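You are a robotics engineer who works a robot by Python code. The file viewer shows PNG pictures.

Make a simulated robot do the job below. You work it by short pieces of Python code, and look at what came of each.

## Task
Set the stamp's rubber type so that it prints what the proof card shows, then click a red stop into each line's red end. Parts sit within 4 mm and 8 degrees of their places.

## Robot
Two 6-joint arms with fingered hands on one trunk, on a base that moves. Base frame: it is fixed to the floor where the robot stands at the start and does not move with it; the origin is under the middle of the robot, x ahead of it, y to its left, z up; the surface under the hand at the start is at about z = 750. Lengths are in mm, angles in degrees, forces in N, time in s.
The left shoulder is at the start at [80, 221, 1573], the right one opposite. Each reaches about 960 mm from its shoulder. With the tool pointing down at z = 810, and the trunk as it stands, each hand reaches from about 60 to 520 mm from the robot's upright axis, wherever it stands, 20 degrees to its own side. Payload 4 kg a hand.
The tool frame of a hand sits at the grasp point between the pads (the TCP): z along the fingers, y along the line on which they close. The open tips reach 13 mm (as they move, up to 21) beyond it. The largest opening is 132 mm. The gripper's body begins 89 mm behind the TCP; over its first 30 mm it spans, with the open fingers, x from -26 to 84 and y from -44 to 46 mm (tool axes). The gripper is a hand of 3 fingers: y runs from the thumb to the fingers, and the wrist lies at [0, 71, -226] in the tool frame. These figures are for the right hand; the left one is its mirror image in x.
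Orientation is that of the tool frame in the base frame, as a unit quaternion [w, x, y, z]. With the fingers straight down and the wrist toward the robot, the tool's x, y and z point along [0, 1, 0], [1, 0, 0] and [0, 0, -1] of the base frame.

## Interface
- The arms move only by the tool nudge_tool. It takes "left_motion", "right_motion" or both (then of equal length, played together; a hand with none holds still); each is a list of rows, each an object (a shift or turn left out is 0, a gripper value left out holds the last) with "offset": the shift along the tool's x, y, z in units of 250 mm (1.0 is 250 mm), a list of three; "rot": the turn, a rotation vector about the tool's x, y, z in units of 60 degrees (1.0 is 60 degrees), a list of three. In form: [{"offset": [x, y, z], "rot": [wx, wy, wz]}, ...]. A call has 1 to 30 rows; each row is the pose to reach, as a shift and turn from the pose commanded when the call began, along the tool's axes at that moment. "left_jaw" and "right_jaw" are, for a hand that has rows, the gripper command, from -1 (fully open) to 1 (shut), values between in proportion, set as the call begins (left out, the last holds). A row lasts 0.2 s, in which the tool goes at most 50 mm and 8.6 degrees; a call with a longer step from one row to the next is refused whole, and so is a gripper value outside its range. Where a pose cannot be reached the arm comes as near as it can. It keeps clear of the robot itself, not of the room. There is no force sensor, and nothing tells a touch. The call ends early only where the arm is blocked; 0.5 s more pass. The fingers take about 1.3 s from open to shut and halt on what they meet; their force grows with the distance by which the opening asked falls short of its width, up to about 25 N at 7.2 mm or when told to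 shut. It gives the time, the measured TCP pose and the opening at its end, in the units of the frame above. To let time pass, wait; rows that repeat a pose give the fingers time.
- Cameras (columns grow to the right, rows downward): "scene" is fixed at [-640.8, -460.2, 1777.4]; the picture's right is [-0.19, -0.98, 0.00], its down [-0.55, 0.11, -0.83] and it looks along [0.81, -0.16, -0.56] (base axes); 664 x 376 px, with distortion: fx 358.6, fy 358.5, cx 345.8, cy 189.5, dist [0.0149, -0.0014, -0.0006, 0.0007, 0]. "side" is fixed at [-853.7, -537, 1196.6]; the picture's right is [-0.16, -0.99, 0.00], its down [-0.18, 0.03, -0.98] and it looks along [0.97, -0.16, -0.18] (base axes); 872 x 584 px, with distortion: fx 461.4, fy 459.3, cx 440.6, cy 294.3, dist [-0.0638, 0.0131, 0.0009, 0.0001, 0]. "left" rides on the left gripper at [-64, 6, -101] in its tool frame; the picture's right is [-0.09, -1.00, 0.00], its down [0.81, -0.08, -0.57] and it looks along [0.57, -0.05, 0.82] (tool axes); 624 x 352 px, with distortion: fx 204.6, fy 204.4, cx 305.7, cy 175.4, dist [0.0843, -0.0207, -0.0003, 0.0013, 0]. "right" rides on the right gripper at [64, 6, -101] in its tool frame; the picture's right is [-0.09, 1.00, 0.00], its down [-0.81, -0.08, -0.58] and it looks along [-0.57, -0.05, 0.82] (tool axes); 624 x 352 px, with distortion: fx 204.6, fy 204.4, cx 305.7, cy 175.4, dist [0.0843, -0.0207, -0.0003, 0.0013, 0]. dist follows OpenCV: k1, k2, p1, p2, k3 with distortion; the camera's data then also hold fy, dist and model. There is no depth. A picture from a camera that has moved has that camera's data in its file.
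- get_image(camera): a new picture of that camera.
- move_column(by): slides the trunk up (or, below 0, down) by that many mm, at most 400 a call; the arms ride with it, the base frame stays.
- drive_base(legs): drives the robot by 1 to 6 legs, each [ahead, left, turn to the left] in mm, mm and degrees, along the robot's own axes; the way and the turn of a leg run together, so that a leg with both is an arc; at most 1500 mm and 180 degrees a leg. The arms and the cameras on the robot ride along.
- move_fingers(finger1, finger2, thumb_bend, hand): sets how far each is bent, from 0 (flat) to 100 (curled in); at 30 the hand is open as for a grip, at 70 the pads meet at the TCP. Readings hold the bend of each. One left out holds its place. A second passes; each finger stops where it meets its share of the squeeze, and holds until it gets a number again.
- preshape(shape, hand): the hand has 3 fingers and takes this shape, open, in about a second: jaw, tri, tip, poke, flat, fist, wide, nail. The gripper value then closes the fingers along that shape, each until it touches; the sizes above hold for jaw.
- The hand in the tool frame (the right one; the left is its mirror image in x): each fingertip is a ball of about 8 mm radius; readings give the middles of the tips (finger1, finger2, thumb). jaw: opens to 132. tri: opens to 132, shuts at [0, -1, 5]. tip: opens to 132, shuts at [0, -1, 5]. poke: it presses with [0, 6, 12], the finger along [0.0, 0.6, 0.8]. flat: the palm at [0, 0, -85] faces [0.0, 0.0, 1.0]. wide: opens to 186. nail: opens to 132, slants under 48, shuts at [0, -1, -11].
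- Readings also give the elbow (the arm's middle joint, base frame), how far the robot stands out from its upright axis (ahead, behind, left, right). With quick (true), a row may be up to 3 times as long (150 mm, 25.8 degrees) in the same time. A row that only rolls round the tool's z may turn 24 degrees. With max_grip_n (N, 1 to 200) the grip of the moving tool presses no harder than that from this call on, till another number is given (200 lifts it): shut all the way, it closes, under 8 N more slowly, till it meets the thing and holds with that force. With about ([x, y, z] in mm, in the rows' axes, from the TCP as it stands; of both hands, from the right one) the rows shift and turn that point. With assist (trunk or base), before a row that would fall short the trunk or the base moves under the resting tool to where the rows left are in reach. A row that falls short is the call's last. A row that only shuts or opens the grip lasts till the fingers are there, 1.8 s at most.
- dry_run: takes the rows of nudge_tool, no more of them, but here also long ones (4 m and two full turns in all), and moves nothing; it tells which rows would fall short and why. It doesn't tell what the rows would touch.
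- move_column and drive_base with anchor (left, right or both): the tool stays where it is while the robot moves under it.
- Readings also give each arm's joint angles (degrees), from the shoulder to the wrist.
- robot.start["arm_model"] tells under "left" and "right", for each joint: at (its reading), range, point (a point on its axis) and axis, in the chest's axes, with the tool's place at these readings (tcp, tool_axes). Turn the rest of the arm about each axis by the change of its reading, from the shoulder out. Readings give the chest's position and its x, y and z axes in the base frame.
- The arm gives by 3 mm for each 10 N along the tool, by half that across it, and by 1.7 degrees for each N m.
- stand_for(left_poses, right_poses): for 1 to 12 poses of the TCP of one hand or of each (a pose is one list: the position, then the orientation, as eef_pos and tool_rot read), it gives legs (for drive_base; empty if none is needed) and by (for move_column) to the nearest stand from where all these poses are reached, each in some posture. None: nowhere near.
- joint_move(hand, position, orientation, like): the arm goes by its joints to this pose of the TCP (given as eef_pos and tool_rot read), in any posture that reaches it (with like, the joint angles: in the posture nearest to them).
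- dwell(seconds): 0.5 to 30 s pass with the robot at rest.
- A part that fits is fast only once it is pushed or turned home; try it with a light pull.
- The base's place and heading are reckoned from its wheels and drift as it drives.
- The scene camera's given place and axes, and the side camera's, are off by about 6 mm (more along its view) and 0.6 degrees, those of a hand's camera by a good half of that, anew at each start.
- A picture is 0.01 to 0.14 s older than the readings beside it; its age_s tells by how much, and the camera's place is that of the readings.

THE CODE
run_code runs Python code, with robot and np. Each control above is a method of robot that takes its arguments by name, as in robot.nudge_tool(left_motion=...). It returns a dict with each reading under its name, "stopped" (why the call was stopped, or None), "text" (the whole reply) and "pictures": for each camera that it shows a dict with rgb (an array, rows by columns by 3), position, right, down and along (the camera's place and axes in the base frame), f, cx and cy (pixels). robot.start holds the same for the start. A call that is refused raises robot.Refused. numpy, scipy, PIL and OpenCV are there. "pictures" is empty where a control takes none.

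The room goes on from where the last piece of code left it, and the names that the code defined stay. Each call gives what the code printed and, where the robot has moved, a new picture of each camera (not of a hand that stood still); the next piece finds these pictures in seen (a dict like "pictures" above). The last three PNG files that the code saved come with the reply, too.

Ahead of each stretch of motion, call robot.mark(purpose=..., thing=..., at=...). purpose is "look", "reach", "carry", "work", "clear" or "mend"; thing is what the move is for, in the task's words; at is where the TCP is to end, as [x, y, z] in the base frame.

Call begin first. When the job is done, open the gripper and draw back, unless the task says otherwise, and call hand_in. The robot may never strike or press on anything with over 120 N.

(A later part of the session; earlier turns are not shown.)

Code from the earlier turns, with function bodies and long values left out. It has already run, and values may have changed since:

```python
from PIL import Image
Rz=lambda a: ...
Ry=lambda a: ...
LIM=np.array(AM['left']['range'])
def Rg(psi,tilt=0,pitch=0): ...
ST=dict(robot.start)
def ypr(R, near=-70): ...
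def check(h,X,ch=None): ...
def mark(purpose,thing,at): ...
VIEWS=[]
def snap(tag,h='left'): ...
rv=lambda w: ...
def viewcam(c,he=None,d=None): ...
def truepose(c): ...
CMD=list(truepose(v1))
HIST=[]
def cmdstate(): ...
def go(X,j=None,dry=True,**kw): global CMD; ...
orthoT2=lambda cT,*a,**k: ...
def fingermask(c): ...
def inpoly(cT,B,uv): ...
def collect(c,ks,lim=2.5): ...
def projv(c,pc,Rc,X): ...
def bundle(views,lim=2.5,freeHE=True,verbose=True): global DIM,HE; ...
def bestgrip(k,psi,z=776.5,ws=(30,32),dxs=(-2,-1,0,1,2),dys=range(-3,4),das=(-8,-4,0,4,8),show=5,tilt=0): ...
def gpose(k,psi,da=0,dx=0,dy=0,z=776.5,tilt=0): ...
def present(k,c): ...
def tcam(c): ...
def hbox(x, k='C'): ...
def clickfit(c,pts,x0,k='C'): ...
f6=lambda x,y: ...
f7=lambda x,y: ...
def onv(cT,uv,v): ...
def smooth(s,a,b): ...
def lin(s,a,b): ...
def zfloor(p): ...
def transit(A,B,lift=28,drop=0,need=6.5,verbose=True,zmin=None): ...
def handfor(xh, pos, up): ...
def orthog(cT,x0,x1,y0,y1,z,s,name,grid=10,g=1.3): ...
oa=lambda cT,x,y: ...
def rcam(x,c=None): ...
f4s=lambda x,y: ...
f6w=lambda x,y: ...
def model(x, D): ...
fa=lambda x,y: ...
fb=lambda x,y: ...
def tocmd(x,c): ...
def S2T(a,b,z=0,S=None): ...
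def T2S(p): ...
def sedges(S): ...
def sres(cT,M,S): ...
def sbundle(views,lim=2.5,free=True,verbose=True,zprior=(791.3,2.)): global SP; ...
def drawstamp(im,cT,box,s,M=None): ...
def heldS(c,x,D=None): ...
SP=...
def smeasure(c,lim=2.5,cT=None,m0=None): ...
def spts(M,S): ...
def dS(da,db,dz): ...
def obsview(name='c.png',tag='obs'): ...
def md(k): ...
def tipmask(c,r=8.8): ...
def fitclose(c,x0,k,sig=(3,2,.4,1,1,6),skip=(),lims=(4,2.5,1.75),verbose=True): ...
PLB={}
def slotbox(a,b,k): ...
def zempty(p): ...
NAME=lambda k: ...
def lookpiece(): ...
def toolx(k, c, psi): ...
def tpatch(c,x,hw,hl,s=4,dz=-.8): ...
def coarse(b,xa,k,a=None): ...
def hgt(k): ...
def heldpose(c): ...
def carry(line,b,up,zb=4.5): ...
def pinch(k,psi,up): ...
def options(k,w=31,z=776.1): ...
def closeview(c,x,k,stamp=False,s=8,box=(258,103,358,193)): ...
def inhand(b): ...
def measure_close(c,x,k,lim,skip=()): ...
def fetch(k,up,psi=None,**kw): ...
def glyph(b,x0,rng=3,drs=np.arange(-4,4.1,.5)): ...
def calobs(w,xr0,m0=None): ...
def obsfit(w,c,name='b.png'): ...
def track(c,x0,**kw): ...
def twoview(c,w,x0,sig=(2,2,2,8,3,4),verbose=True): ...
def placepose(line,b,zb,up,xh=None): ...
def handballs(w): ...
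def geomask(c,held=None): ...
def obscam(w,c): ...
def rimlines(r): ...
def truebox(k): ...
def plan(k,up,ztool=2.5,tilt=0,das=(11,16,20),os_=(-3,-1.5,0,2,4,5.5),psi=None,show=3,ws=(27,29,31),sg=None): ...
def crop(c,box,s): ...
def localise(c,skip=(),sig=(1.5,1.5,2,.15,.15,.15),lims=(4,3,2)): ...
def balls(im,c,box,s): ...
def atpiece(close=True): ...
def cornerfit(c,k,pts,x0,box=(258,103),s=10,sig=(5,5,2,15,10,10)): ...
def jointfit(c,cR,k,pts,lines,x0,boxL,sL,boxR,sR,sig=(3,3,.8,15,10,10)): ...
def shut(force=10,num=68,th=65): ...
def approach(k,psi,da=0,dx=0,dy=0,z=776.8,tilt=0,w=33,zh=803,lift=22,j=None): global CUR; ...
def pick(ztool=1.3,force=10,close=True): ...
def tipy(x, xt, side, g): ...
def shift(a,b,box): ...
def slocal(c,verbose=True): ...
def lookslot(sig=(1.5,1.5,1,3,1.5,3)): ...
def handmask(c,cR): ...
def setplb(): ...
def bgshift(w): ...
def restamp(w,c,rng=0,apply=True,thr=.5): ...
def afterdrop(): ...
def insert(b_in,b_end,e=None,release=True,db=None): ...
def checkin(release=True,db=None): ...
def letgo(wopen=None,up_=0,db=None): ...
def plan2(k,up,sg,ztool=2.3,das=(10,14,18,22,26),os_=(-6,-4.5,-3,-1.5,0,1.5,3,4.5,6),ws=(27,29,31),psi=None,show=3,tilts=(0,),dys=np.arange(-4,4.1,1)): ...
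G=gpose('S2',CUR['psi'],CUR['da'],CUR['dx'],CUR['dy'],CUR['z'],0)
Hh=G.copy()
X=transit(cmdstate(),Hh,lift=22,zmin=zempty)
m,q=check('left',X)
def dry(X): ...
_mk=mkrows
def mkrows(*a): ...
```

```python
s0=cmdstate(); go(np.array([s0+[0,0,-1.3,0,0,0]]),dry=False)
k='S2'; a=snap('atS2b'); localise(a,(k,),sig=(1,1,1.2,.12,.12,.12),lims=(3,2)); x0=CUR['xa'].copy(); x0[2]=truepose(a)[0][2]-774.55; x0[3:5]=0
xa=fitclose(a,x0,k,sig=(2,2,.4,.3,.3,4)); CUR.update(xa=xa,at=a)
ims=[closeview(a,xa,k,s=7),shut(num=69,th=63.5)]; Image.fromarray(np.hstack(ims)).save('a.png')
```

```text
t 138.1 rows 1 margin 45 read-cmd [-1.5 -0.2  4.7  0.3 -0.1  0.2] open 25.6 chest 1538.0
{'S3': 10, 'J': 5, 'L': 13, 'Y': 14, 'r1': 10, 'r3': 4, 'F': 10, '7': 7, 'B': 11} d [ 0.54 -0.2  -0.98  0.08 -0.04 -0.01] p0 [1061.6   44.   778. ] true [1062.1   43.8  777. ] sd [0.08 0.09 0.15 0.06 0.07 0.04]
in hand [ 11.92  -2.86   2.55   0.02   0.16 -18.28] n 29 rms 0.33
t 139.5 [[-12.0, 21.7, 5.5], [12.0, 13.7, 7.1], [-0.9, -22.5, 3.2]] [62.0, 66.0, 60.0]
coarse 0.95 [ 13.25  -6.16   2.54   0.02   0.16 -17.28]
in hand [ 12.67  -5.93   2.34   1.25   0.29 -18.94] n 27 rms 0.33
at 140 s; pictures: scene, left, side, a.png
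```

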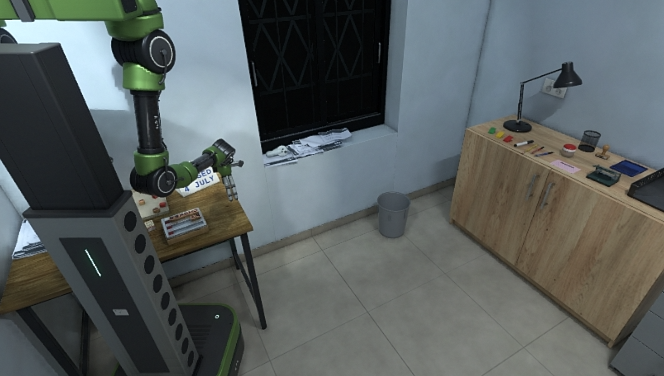

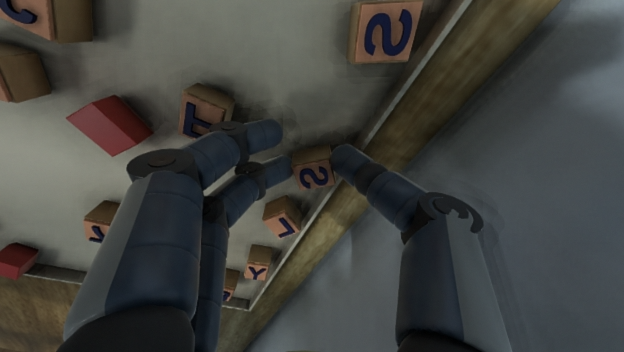

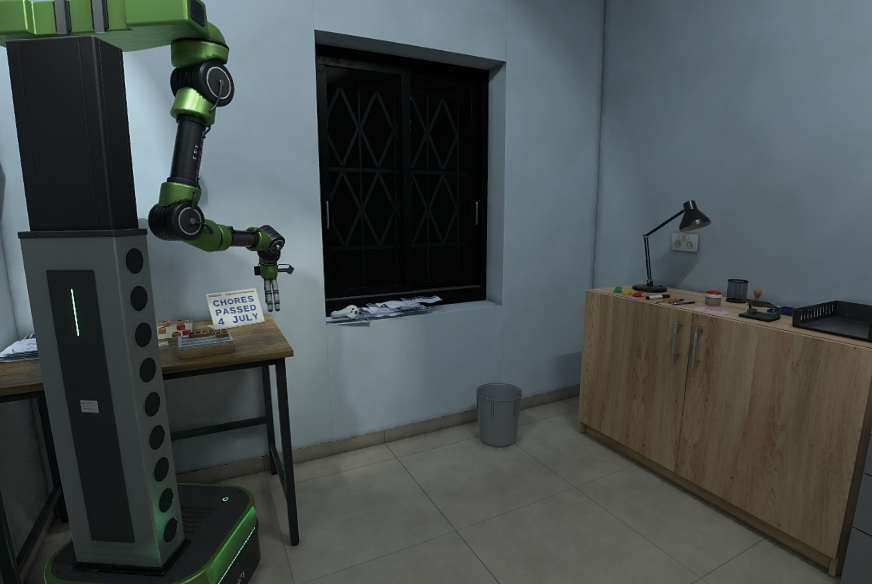

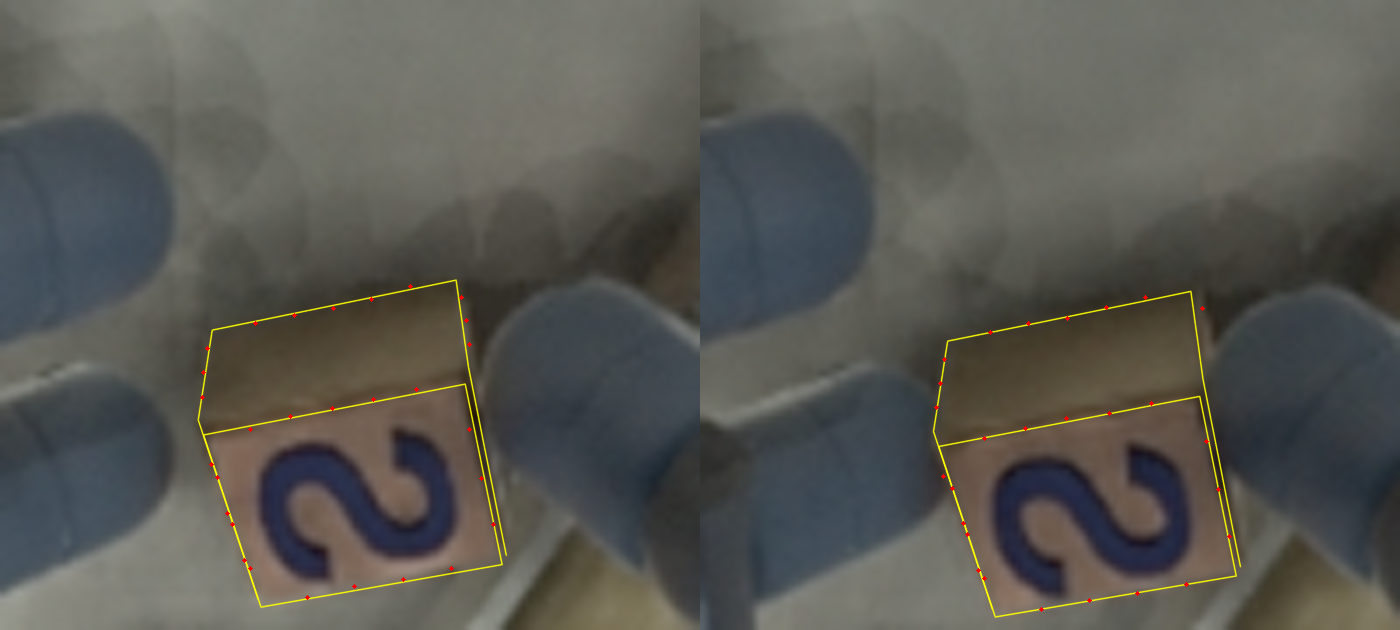

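```python
CUR.update(line=2,up=-180); mark('carry','letter S to line 2 of the stamp',placepose(2,-19.5,-2,-180))
s0=cmdstate(); go(np.array([s0+[0,0,8,0,0,0],s0+[-1,0,17,0,0,0]]),dry=False)
bq=snap('liftS2'); print(bq['tips'].tolist(),bq['bend'])
x=glyph(bq,CUR['xh'],rng=4); x=fitclose(bq,x,'S2',sig=(.8,.4,.5,3,3,1.2),lims=(3.5,2.5,1.75)); print(((bq['tips']-x[:3])@rv(x[3:])).round(1).tolist())
Image.fromarray(closeview(bq,x,'S2',s=8)).save('a.png')
```

```text
t 140.6 rows 2 margin 48 read-cmd [ 1.1  0.1  2.   0.2 -0.1  0.1] open 30.4 chest 1537.3
[[-12.0, 21.7, 5.5], [12.0, 13.7, 7.1], [0.3, -22.7, 4.5]] [62.0, 66.0, 62.0]
glyph 0.98 [ 12.21  -5.8    2.34   1.25   0.29 -18.31]
in hand [ 11.86  -5.78   2.27   0.59   0.14 -19.07] n 30 rms 0.2
[[-31.5, 18.2, 2.9], [-6.3, 18.5, 4.6], [-5.4, -19.7, 2.4]]
at 141 s; pictures: scene, left, side, a.png
```

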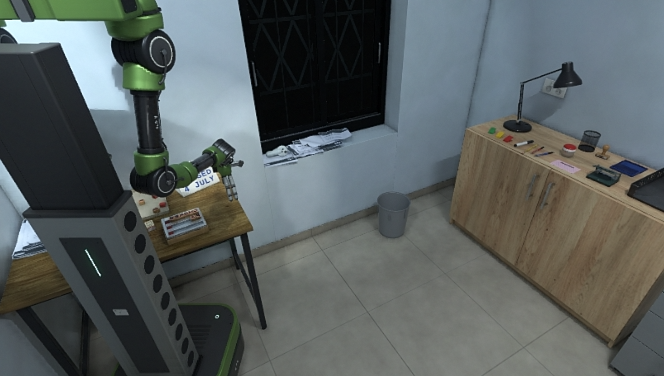

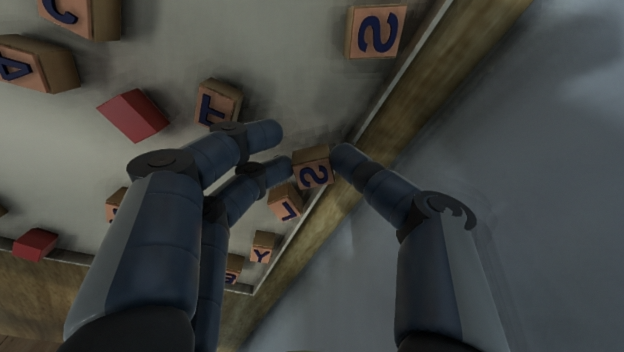

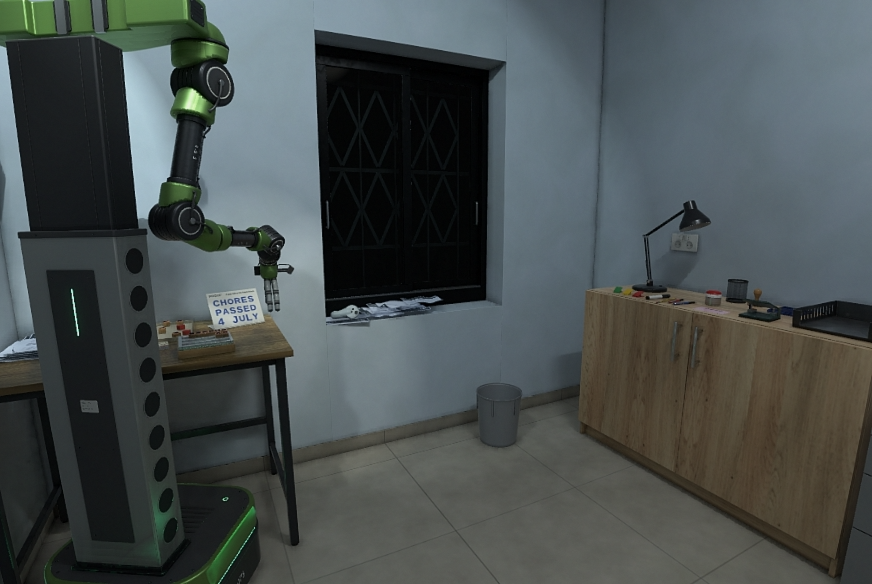

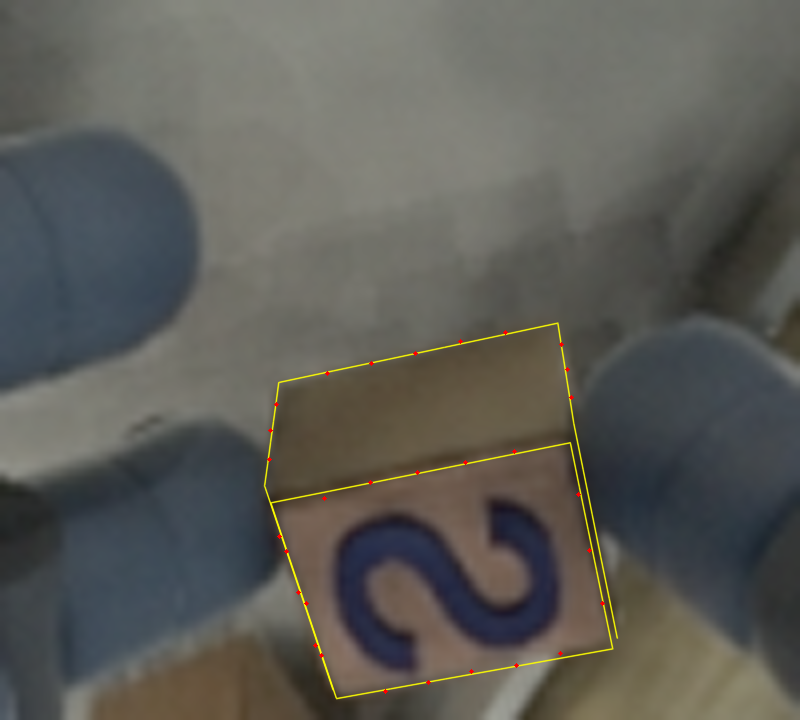

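```python
CUR['xh']=x
carry(2,-15,-180,zb=5); print(CUR['low']['tips'].tolist(),CUR['low']['bend'])
```

```text
transit (0, 1, 0, 0) margin 36.4 wall 74 rows 15
t 144.1 rows 15 margin 34 read-cmd [ 0.9 -0.9  1.2  0.1 -0.2  0.2] open 26.7 chest 1538.4
stamp shift [ 0.02  0.08 -0.12] edges 33 rms 0.15 bg [ 0.   -0.12] 
stamp edges 19 rms 0.18 d [ 1.92 -0.31  0.3   0.01  0.05 -0.  ] sd [0.15 0.44 0.2 ]
glyph 0.91 [ 12.28  -2.74   2.3    0.59   0.14 -19.76]
two-view [ 12.4   -2.42   2.53   3.71  -4.27 -17.6   -0.19   0.29] misfit 0.26 0.34
foot a,b,z [ -0.54 -13.16   5.6 ] angles [-1.25 -4.04  3.93] true-cmd [ 2.48 -1.01  2.19]
[[-12.0, 21.7, 5.5], [12.0, 17.2, 8.2], [-0.4, -17.9, 3.8]] [62.0, 64.0, 65.0]
at 144 s; pictures: scene, left, side, a.png, b.png
```

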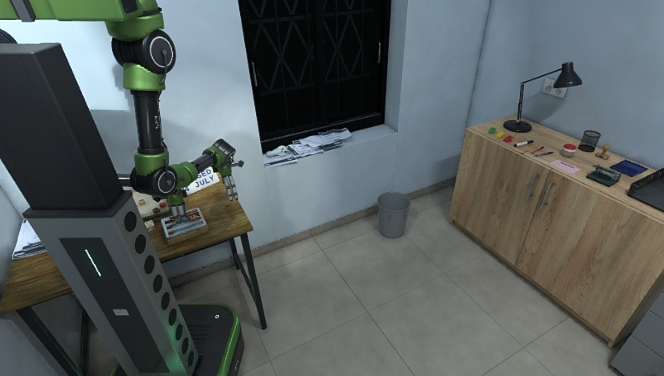

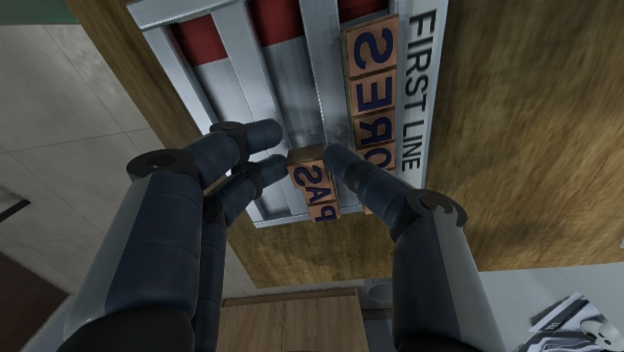

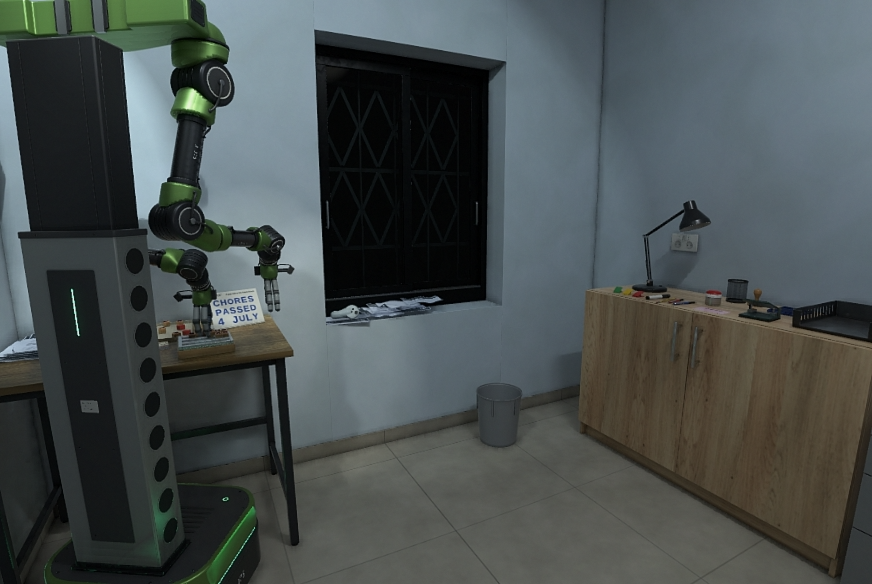

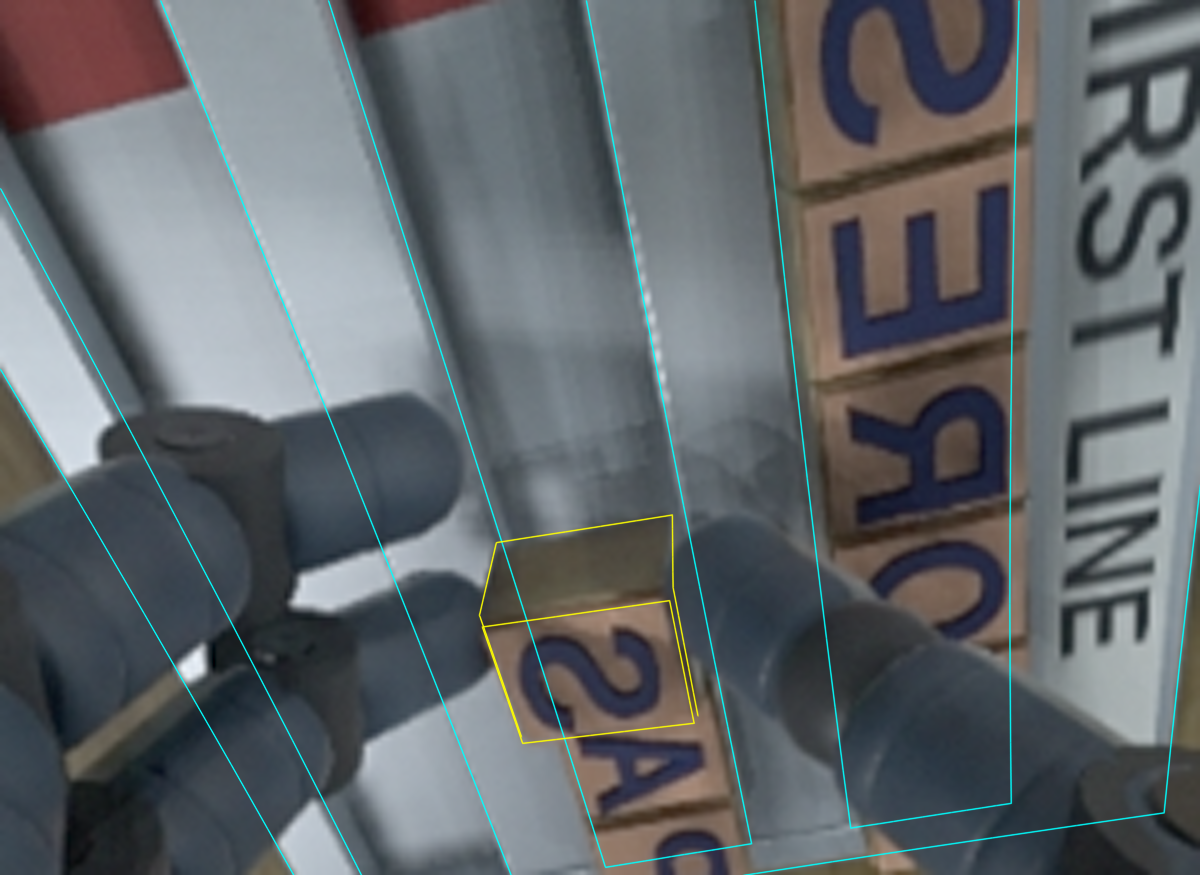

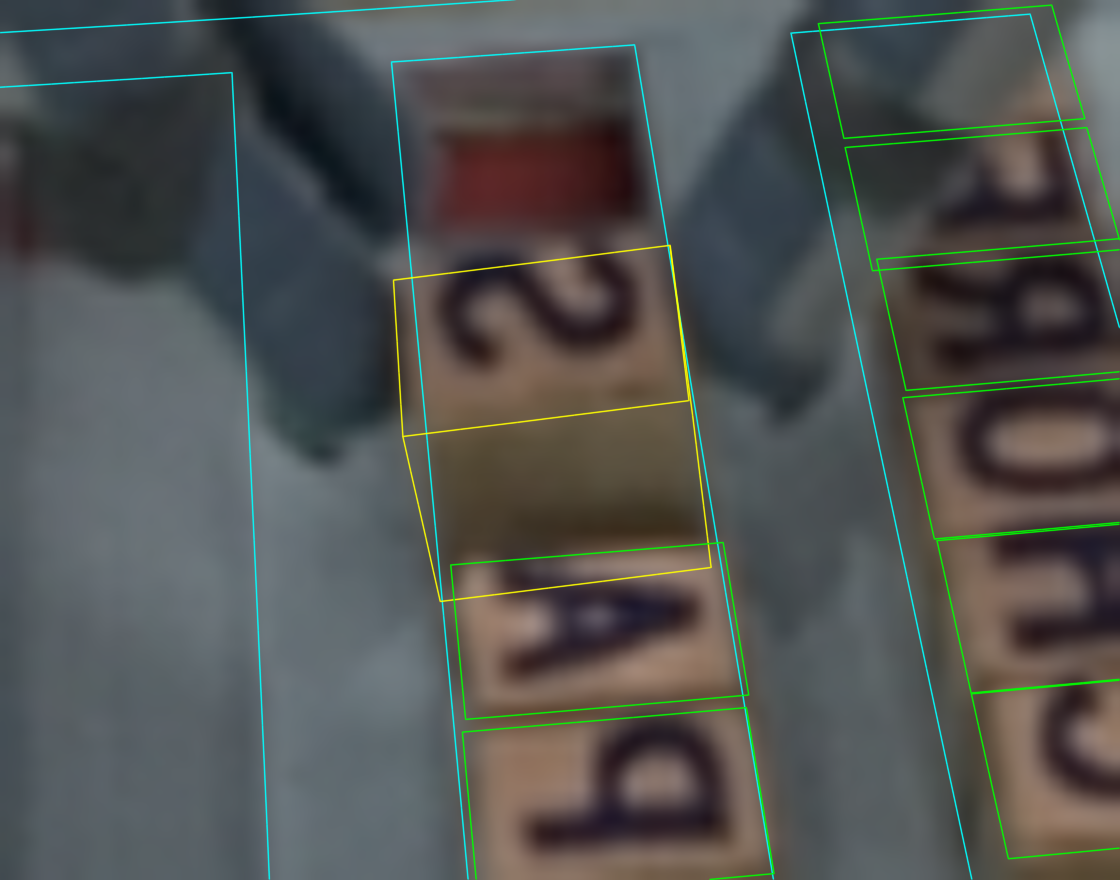

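```python
insert(-15.2,-19.7,e=2.4)
```

```text
t 145.3 rows 5 margin 37 read-cmd [ 0.9  0.8  1.6  0.2  0.  -0. ] open 26.7 chest 1538.4
glyph 0.91 [ 14.06  -2.68   2.66   3.71  -4.27 -16.33]
two-view [ 13.75  -2.63   2.2   -1.56  -0.79 -16.09  -0.42  -0.27] misfit 0.21 0.68
slip [ 1.4 -0.2 -0.3 -5.3  3.5  1.5] foot [ -3.25 -20.41  -2.23] angles [-1.35  2.92 -6.01]
NOT RELEASED
at 145 s; pictures: scene, left, side, c.png, a.png
```

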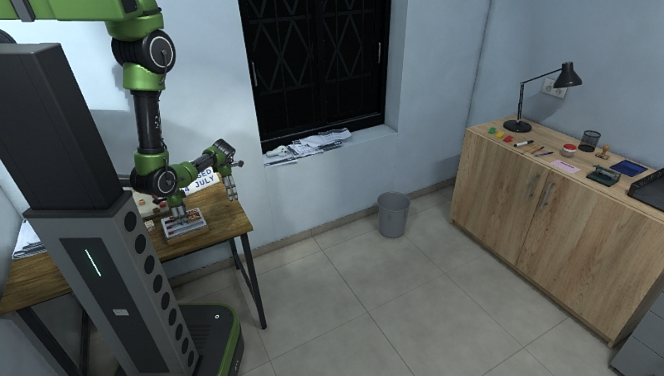

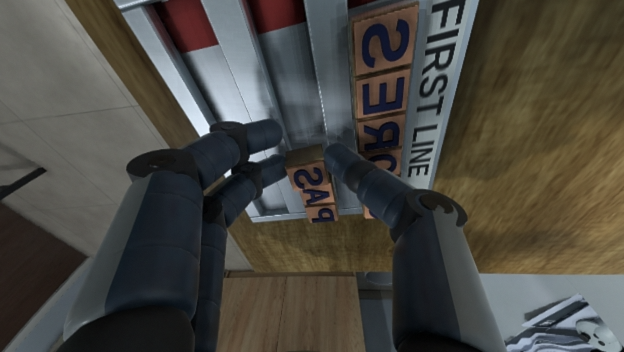

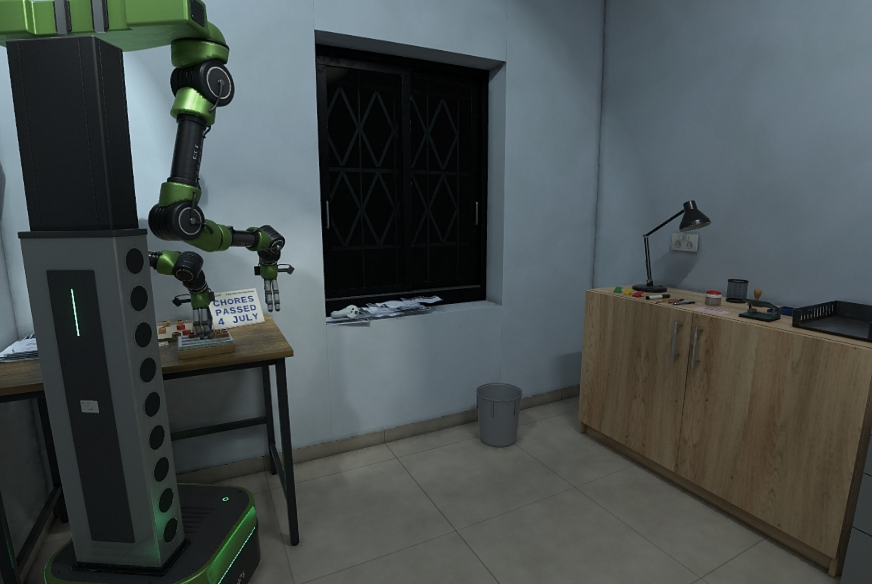

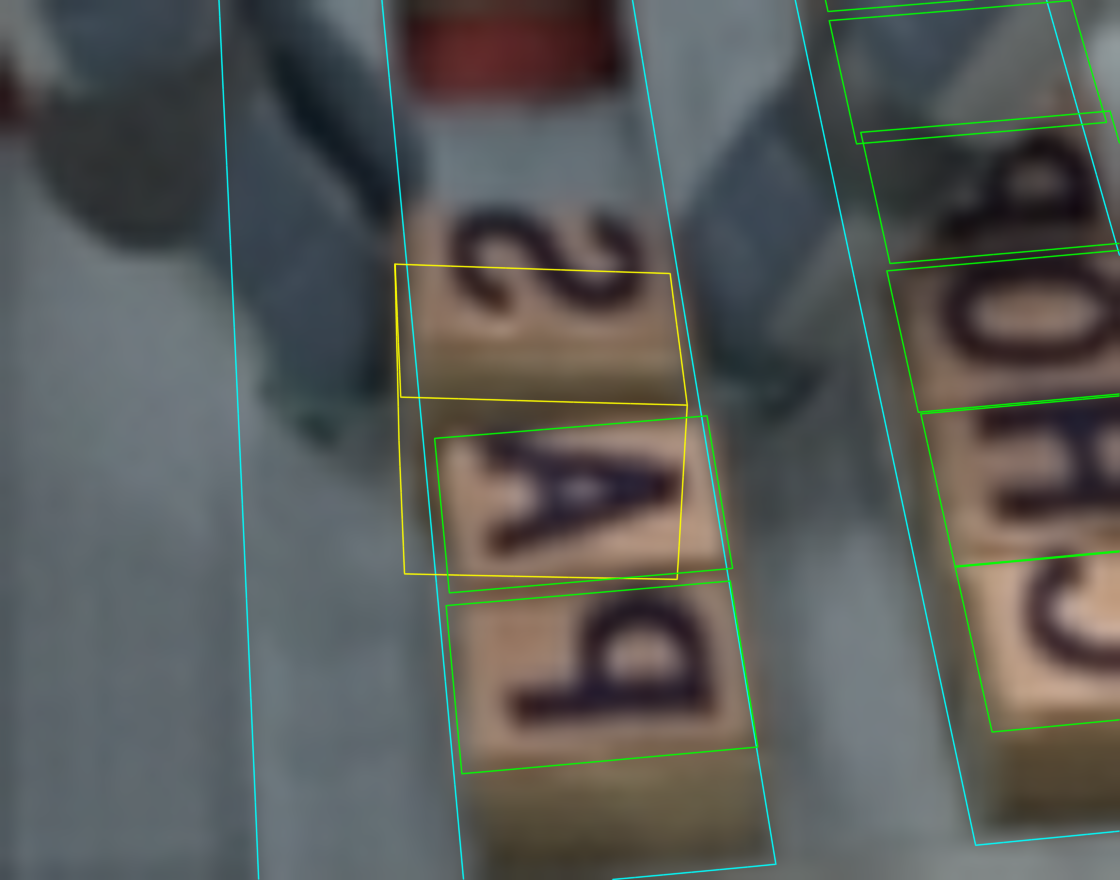

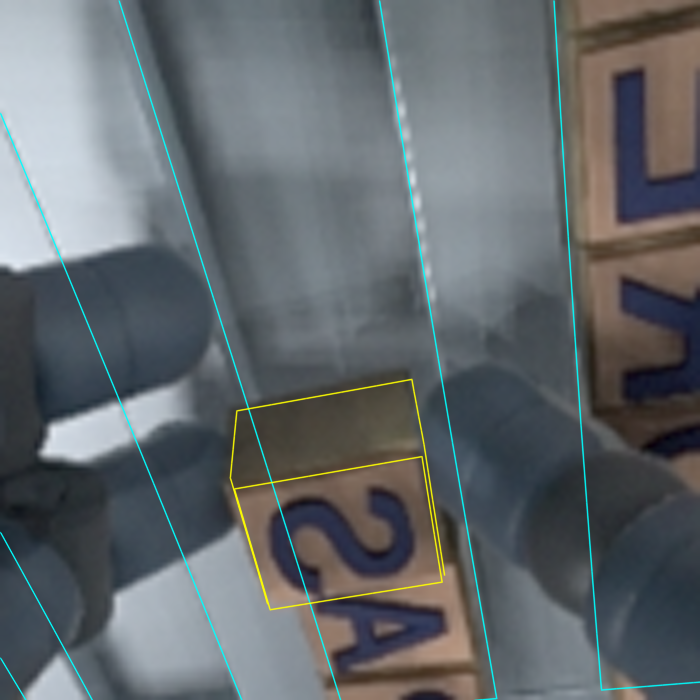

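```python
a=CUR['in']; w=[v for v in VIEWS if v['tag']=='obs'][-1]; xprev=CUR['xh'].copy()
def multi(a,w,x0,dzs=(0,-1.5,-3,-4.5),sig=(2,2,2,5,5,3)):
    res=[]
    for dz in dzs:
        x=x0.copy(); d=x[:3]-np.array([-64,6,-101]); x[:3]+=d/d[2]*dz
        import io,contextlib
        f=io.StringIO()
        with contextlib.redirect_stdout(f): y=twoview(a,w,x,sig); y=twoview(a,w,y,sig)
        l=f.getvalue().strip().split('\n')[-1]; print(dz,l); res.append((sum(map(float,l.split()[-2:])),y))
    return min(res,key=lambda r:r[0])[1]
x=multi(a,w,xprev); CUR['xh']=x; foot,ang=heldpose(a); print(foot,ang)
p,R=truepose(a); print('foot corners',T2S(p+model(x,md('S2'))[:4]@R.T).round(1), 'tips',T2S(p+a['tips']@R.T).round(1))
obsfit(w,a,'b.png'); Image.fromarray(closeview(a,x,'S2',True,s=8,box=(250,100,370,210))).save('a.png')
```

```text
0 two-view [ 13.82  -2.64   2.29  -1.63   0.01 -16.22  -0.41  -0.18] misfit 0.22 0.67
-1.5 two-view [ 11.85  -2.42  -0.38  -2.31  -5.27 -15.93  -0.22   0.2 ] misfit 0.19 0.25
-3 two-view [ 11.85  -2.42  -0.38  -2.31  -5.27 -15.93  -0.22   0.19] misfit 0.19 0.25
-4.5 two-view [ 11.84  -2.42  -0.38  -2.31  -5.27 -15.93  -0.22   0.19] misfit 0.19 0.25
[ -2.66 -16.87   0.16] [-181.92   -1.57   -6.12]
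Traceback (most recent call last):
  File "code113", line 13, in <module>
    p,R=truepose(a); print('foot corners',T2S(p+model(x,md('S2'))[:4]@R.T).round(1), 'tips',T2S(p+a['tips']@R.T).round(1))
                                          ~~~^^^^^^^^^^^^^^^^^^^^^^^^^^^^^
  File "code40", line 6, in T2S
    def T2S(p): return Rz(-SP['yaw'])@(np.asarray(p,float)-[SP['u'],SP['v'],SP['z']])
                       ~~~~~~~~~~~~~~^^~~~~~~~~~~~~~~~~~~~~~~~~~~~~~~~~~~~~~~~~~~~~~~
ValueError: matmul: Input operand 1 has a mismatch in its core dimension 0, with gufunc signature (n?,k),(k,m?)->(n?,m?) (size 4 is different from 3)
at 145 s; pictures: none, as the robot has not moved
```

```python
def TS(P_): return np.array([T2S(q_) for q_ in P_])
p,R=truepose(a); print('foot corners',TS(p+model(x,md('S2'))[:4]@R.T).round(1).tolist(), 'tips',TS(p+a['tips']@R.T).round(1).tolist())
xlow=np.array([12.4,-2.42,2.53,3.71,-4.27,-17.6]); want=placepose(2,-19.7,-2.4,-180,xlow)
print('want',want,'true',p,ypr(R,want[3]),'d',a['d'],'cmd',cmdstate())
for v_ in VIEWS:
    if v_['hand']=='left' and v_['tag'][:2] in('lo','in') and 'd' in v_: print(v_['tag'],v_['d'].round(2),ypr(v_['R0'],-100).round(1))
print([ (h_[0].round(1).tolist(),h_[1].round(1).tolist()) for h_ in HIST[-2:]])
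obsfit(w,a,'b.png'); Image.fromarray(closeview(a,x,'S2',True,s=8,box=(250,100,370,210))).save('a.png')
```

```text
foot corners [[-14.5, -26.6, 2.1], [-13.8, -6.5, 2.7], [9.4, -7.2, 0.2], [8.7, -27.3, -0.4]] tips [[-17.0, 12.1, 12.4], [-20.1, -12.2, 11.6], [17.4, -10.8, 12.8]]
want [ 663.06 -231.4   807.71 -194.89    4.77   -3.01] true [ 662.16 -229.9   807.27] [-194.76    5.03   -3.32] d [ 0.74 -0.14  0.63  0.03  0.07 -0.01] cmd [ 660.57 -230.39  805.52 -194.97    5.     -3.13]
lowS [-0.07 -0.37 -1.04 -0.07  0.02 -0.01] [-14.7   0.   -0.6]
inS [-0.19  0.27 -0.81 -0.07  0.02 -0.01] [-14.7   0.   -0.5]
lowH [ 0.71 -0.15  0.04  0.   -0.02  0.01] [-12.5   1.7  -2.9]
inH [ 0.21 -0.56  0.96  0.03 -0.01  0.06] [-14.2   0.9  -2.1]
lowO [-0.47 -0.02  0.79 -0.   -0.02 -0.02] [17.8 -0.3  0.9]
inO [ 0.85 -0.04  0.22  0.03 -0.02 -0.06] [18.8 -0.4 -0.2]
lowR [ 0.68 -0.14  0.9   0.05  0.05  0.07] [-194.8    0.3   -0.4]
inR [-0.18  0.04  0.27  0.02  0.02  0.05] [-196.3    0.4    0. ]
lowR [ 0.04  0.19  0.25 -0.05 -0.    0.01] [-199.1    1.4   -9.3]
inR [-0.74  0.61  0.16 -0.07 -0.02  0.01] [-199.1    1.8   -8. ]
lowE2 [ 0.34  0.63 -0.06  0.1   0.01  0.07] [-197.3    0.3    0.2]
inE2 [ 0.32 -0.25 -0.25  0.09  0.03 -0.04] [-197.3    0.8    0.6]
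lowS1 [-0.09 -0.07  0.77 -0.06 -0.01  0.05] [-198.4    3.9   -9.4]
inS1 [-0.45  0.21 -0.15  0.   -0.03  0.03] [-198.2    5.   -10.6]
lowP [ 1.98 -0.62 -0.25 -0.02 -0.03 -0.1 ] [-199.5    0.2   -0.2]
inP [ 1.6  -0.03 -0.27 -0.01 -0.04 -0.06] [-200.1    1.6   -1.6]
lowA [ 0.31 -0.04  0.07 -0.12 -0.01  0.05] [23.9 -0.1 -3.2]
inA [ 1.45  0.17  0.29 -0.1  -0.05  0.04] [23.2 -2.8 -6. ]
lowS2 [ 1.92 -0.31  0.3   0.01  0.05 -0.  ] [-196.4   -0.3   -0.4]
inS2 [ 0.74 -0.14  0.63  0.03  0.07 -0.01] [-194.8    5.    -3.3]
[([658.9, -225.4, 814.4, -196.5, -0.0, -0.6], [0.9, -0.9, 1.2, 0.1, -0.2, 0.2]), ([660.6, -230.4, 805.5, -195.0, 5.0, -3.1], [0.9, 0.8, 1.6, 0.2, 0.0, -0.0])]
at 145 s; pictures: b.png, a.png
```

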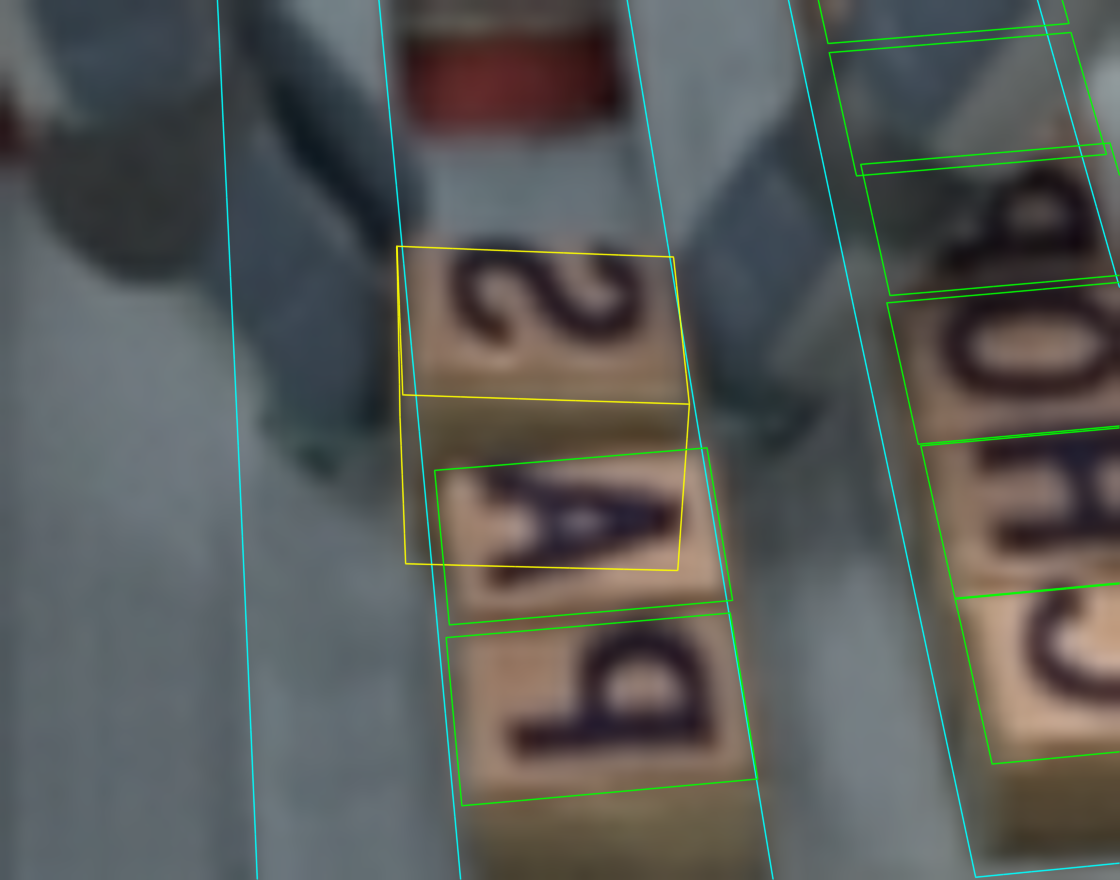

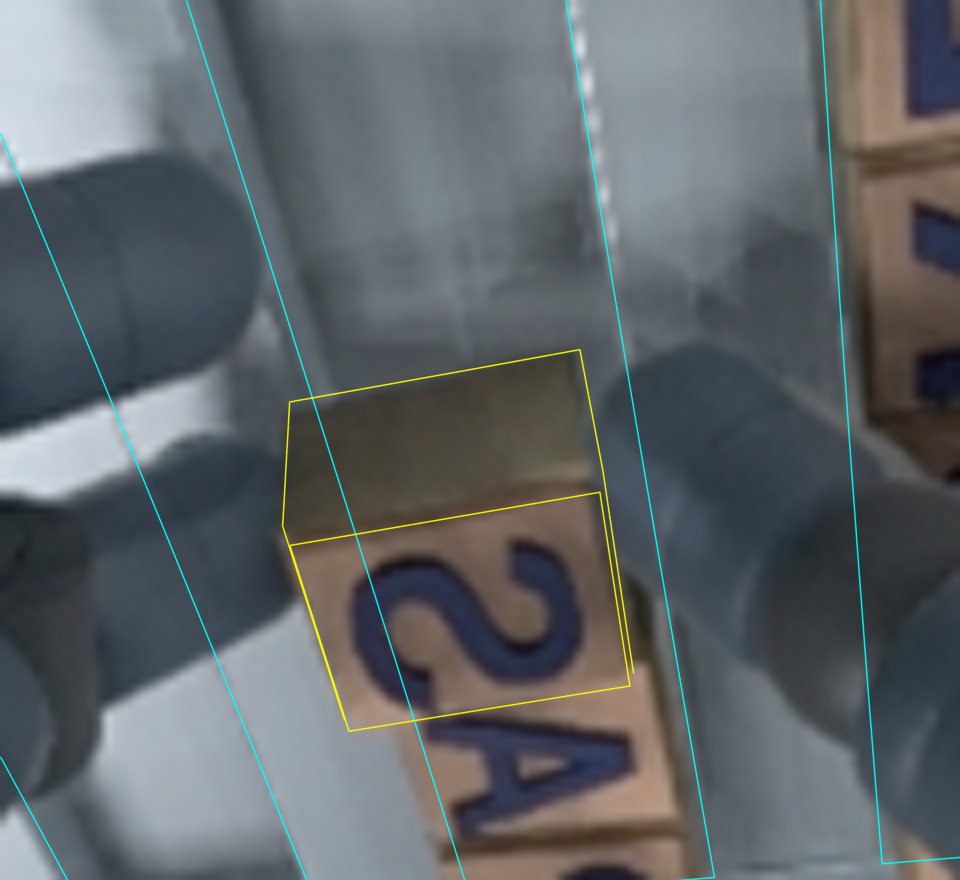

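```python
A0=.2
p,R=truepose(a); Rp=R@rv(x[3:]); footT=p+R@x[:3]+Rp@[0,0,18.9]
def moved(da,db,dz,dyaw=0,droll=0):
    # command that shifts the held piece's foot in stamp axes and turns it about the foot (droll about the line's direction)
    Rs=Rz(SP['yaw']); dR=Rs@Rz(dyaw)@Ry(droll)@Rs.T; pt=footT+Rs@[da,db,dz]+dR@(p-footT); return tocmd(np.r_[pt,ypr(dR@R,cmdstate()[3])],a)
t=Rz(SP['yaw'])@Ry(-1.5)@Rz(-SP['yaw'])@Rp; print(ypr(Rz(-SP['yaw'])@t,-180))
X=np.array([moved(.6,0,1.3,.7,-.5),moved(2.9,0,1.3,1.6,-1.5),moved(2.9,-.6,.2,1.6,-1.5)]); print(X.round(1),cmdstate())
mark('mend','letter S: free it from the rail',X[-1])
go(X,dry=False)
a2=snap('inS2b'); viewcam(a2); w=snap('obs','right'); a2['held']=a['held']; restamp(w,a2,rng=1.5); a2['placed']=list(PLB.values()); slocal(a2)
x=multi(a2,w,glyph(a2,x),dzs=(0,1.5)); CUR['xh']=x; CUR['in']=a2; foot,ang=heldpose(a2); print(foot,ang); CUR['bfinal']=foot[1]
p2,R2=truepose(a2); print('foot corners',TS(p2+model(x,md('S2'))[:4]@R2.T).round(1).tolist(), 'tips',TS(p2+a2['tips']@R2.T).round(1).tolist())
obsfit(w,a2,'b.png'); Image.fromarray(closeview(a2,x,'S2',True,s=8,box=(250,100,370,210))).save('a.png')
```

```text
[-181.88   -1.62   -4.62]
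[[ 660.9 -230.3  806.9 -194.3    4.9   -2.6]
 [ 662.7 -230.2  806.9 -193.5    4.5   -1.7]
 [ 662.7 -230.8  805.8 -193.5    4.5   -1.7]] [ 660.57 -230.39  805.52 -194.97    5.     -3.13]
t 146.1 rows 3 margin 36 read-cmd [ 0.5 -0.4  1.5  0.1  0.   0.1] open 26.2 chest 1538.4
stamp shift [ 0.1  -0.28 -0.12] edges 33 rms 0.15 bg [ 0.   -0.12] 
stamp edges 19 rms 0.21 d [ 1.39 -0.41  0.3   0.01  0.08 -0.  ] sd [0.14 0.45 0.16]
glyph 0.97 [ 11.78  -2.06  -0.4   -2.31  -5.27 -16.26]
0 two-view [ 12.09  -2.04   0.15  -1.29  -5.35 -16.27  -0.26   0.27] misfit 0.18 0.21
1.5 two-view [ 12.09  -2.04   0.16  -1.29  -5.35 -16.27  -0.26   0.27] misfit 0.18 0.21
[ -0.07 -18.55   0.01] [-180.05   -1.54   -3.46]
foot corners [[-11.6, -28.6, 1.4], [-11.6, -8.5, 2.0], [11.6, -8.5, 0.6], [11.6, -28.6, 0.0]] tips [[-15.3, 10.3, 12.3], [-17.8, -14.2, 11.4], [19.6, -11.8, 13.8]]
at 146 s; pictures: scene, side, b.png, a.png
```

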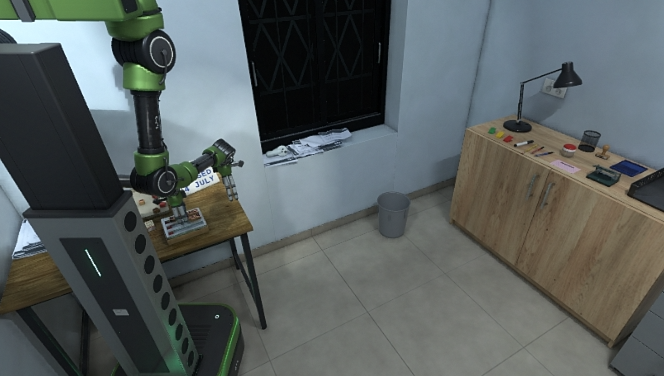

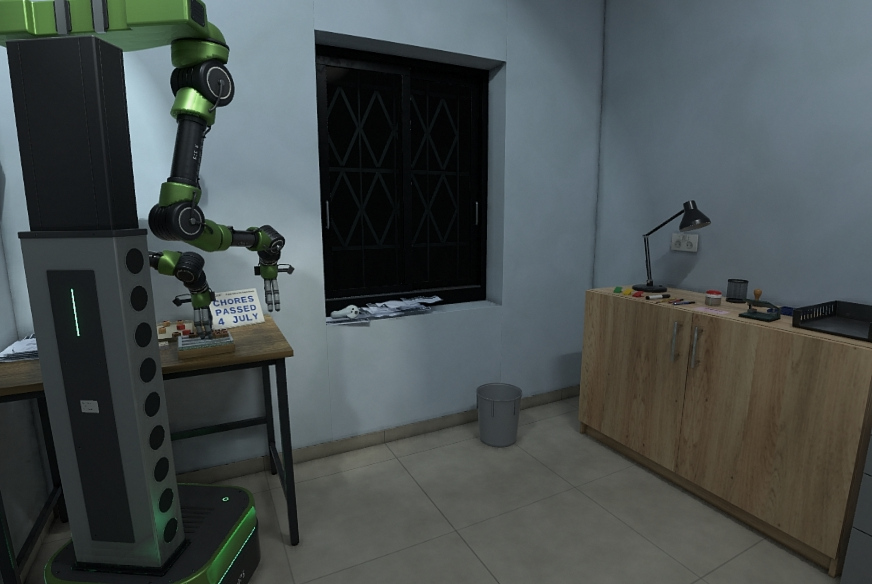

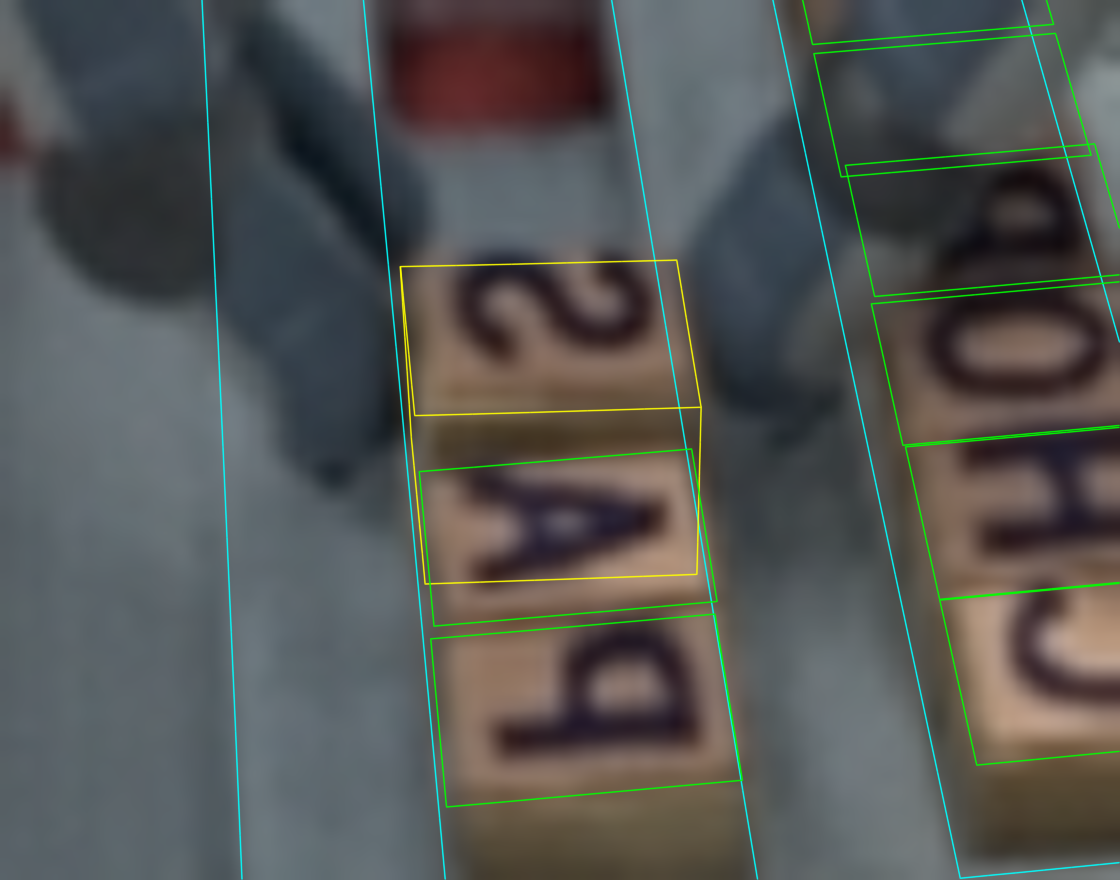

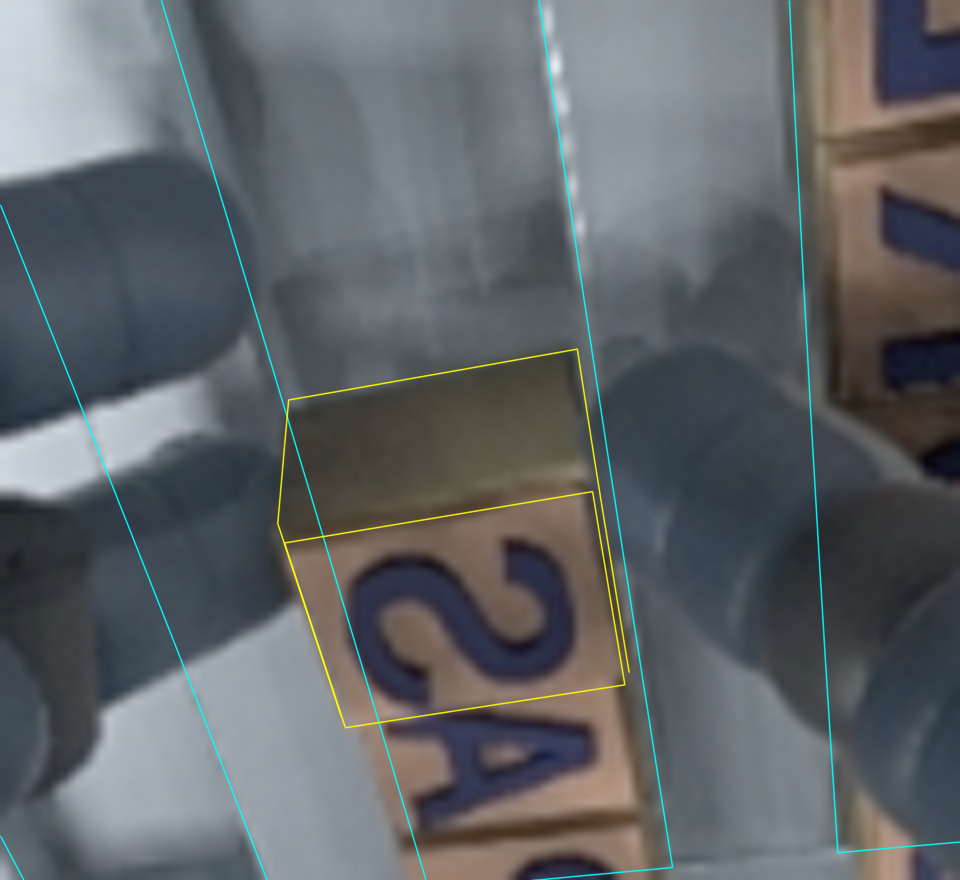

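```python
s0=cmdstate(); mark('carry','letter S to line 2 of the stamp',s0+[0,0,-1.3,0,0,0]); go(np.array([s0+[0,0,-1.3,0,0,0]]),dry=False)
im=letgo(db=(3.5,1.5)); obsview(); Image.fromarray(im).save('a.png')
```

```text
t 146.6 rows 1 margin 36 read-cmd [ 0.8 -0.8  1.6  0.  -0.1  0. ] open 26.1 chest 1538.4
release [62.0, 64.0, 65.0] [[-12.0, 21.7, 5.5], [12.0, 17.2, 8.2], [-0.4, -17.9, 3.8]] {'finger2': 62.3, 'thumb_bend': 62.9}
t 147.9 [[-12.0, 21.7, 5.5], [12.4, 18.8, 7.7], [0.1, -22.4, 4.3]] [62.0, 63.0, 63.0]
stamp shift [ 2.96 -0.62  0.32] edges 31 rms 0.13 bg [-0.12 -0.12] applied
glyph 0.68 [  7.16  -3.11   5.76   2.24  -4.31 -19.71]
two-view [  5.65  -2.32   5.65   0.74  -7.12 -16.59  -0.1    0.03] misfit 0.27 0.32
set at a,b,top [ -0.27 -13.86  12.34] angles [-0.02 -2.99 -1.08]
at 148 s; pictures: scene, left, side, c.png, a.png
```

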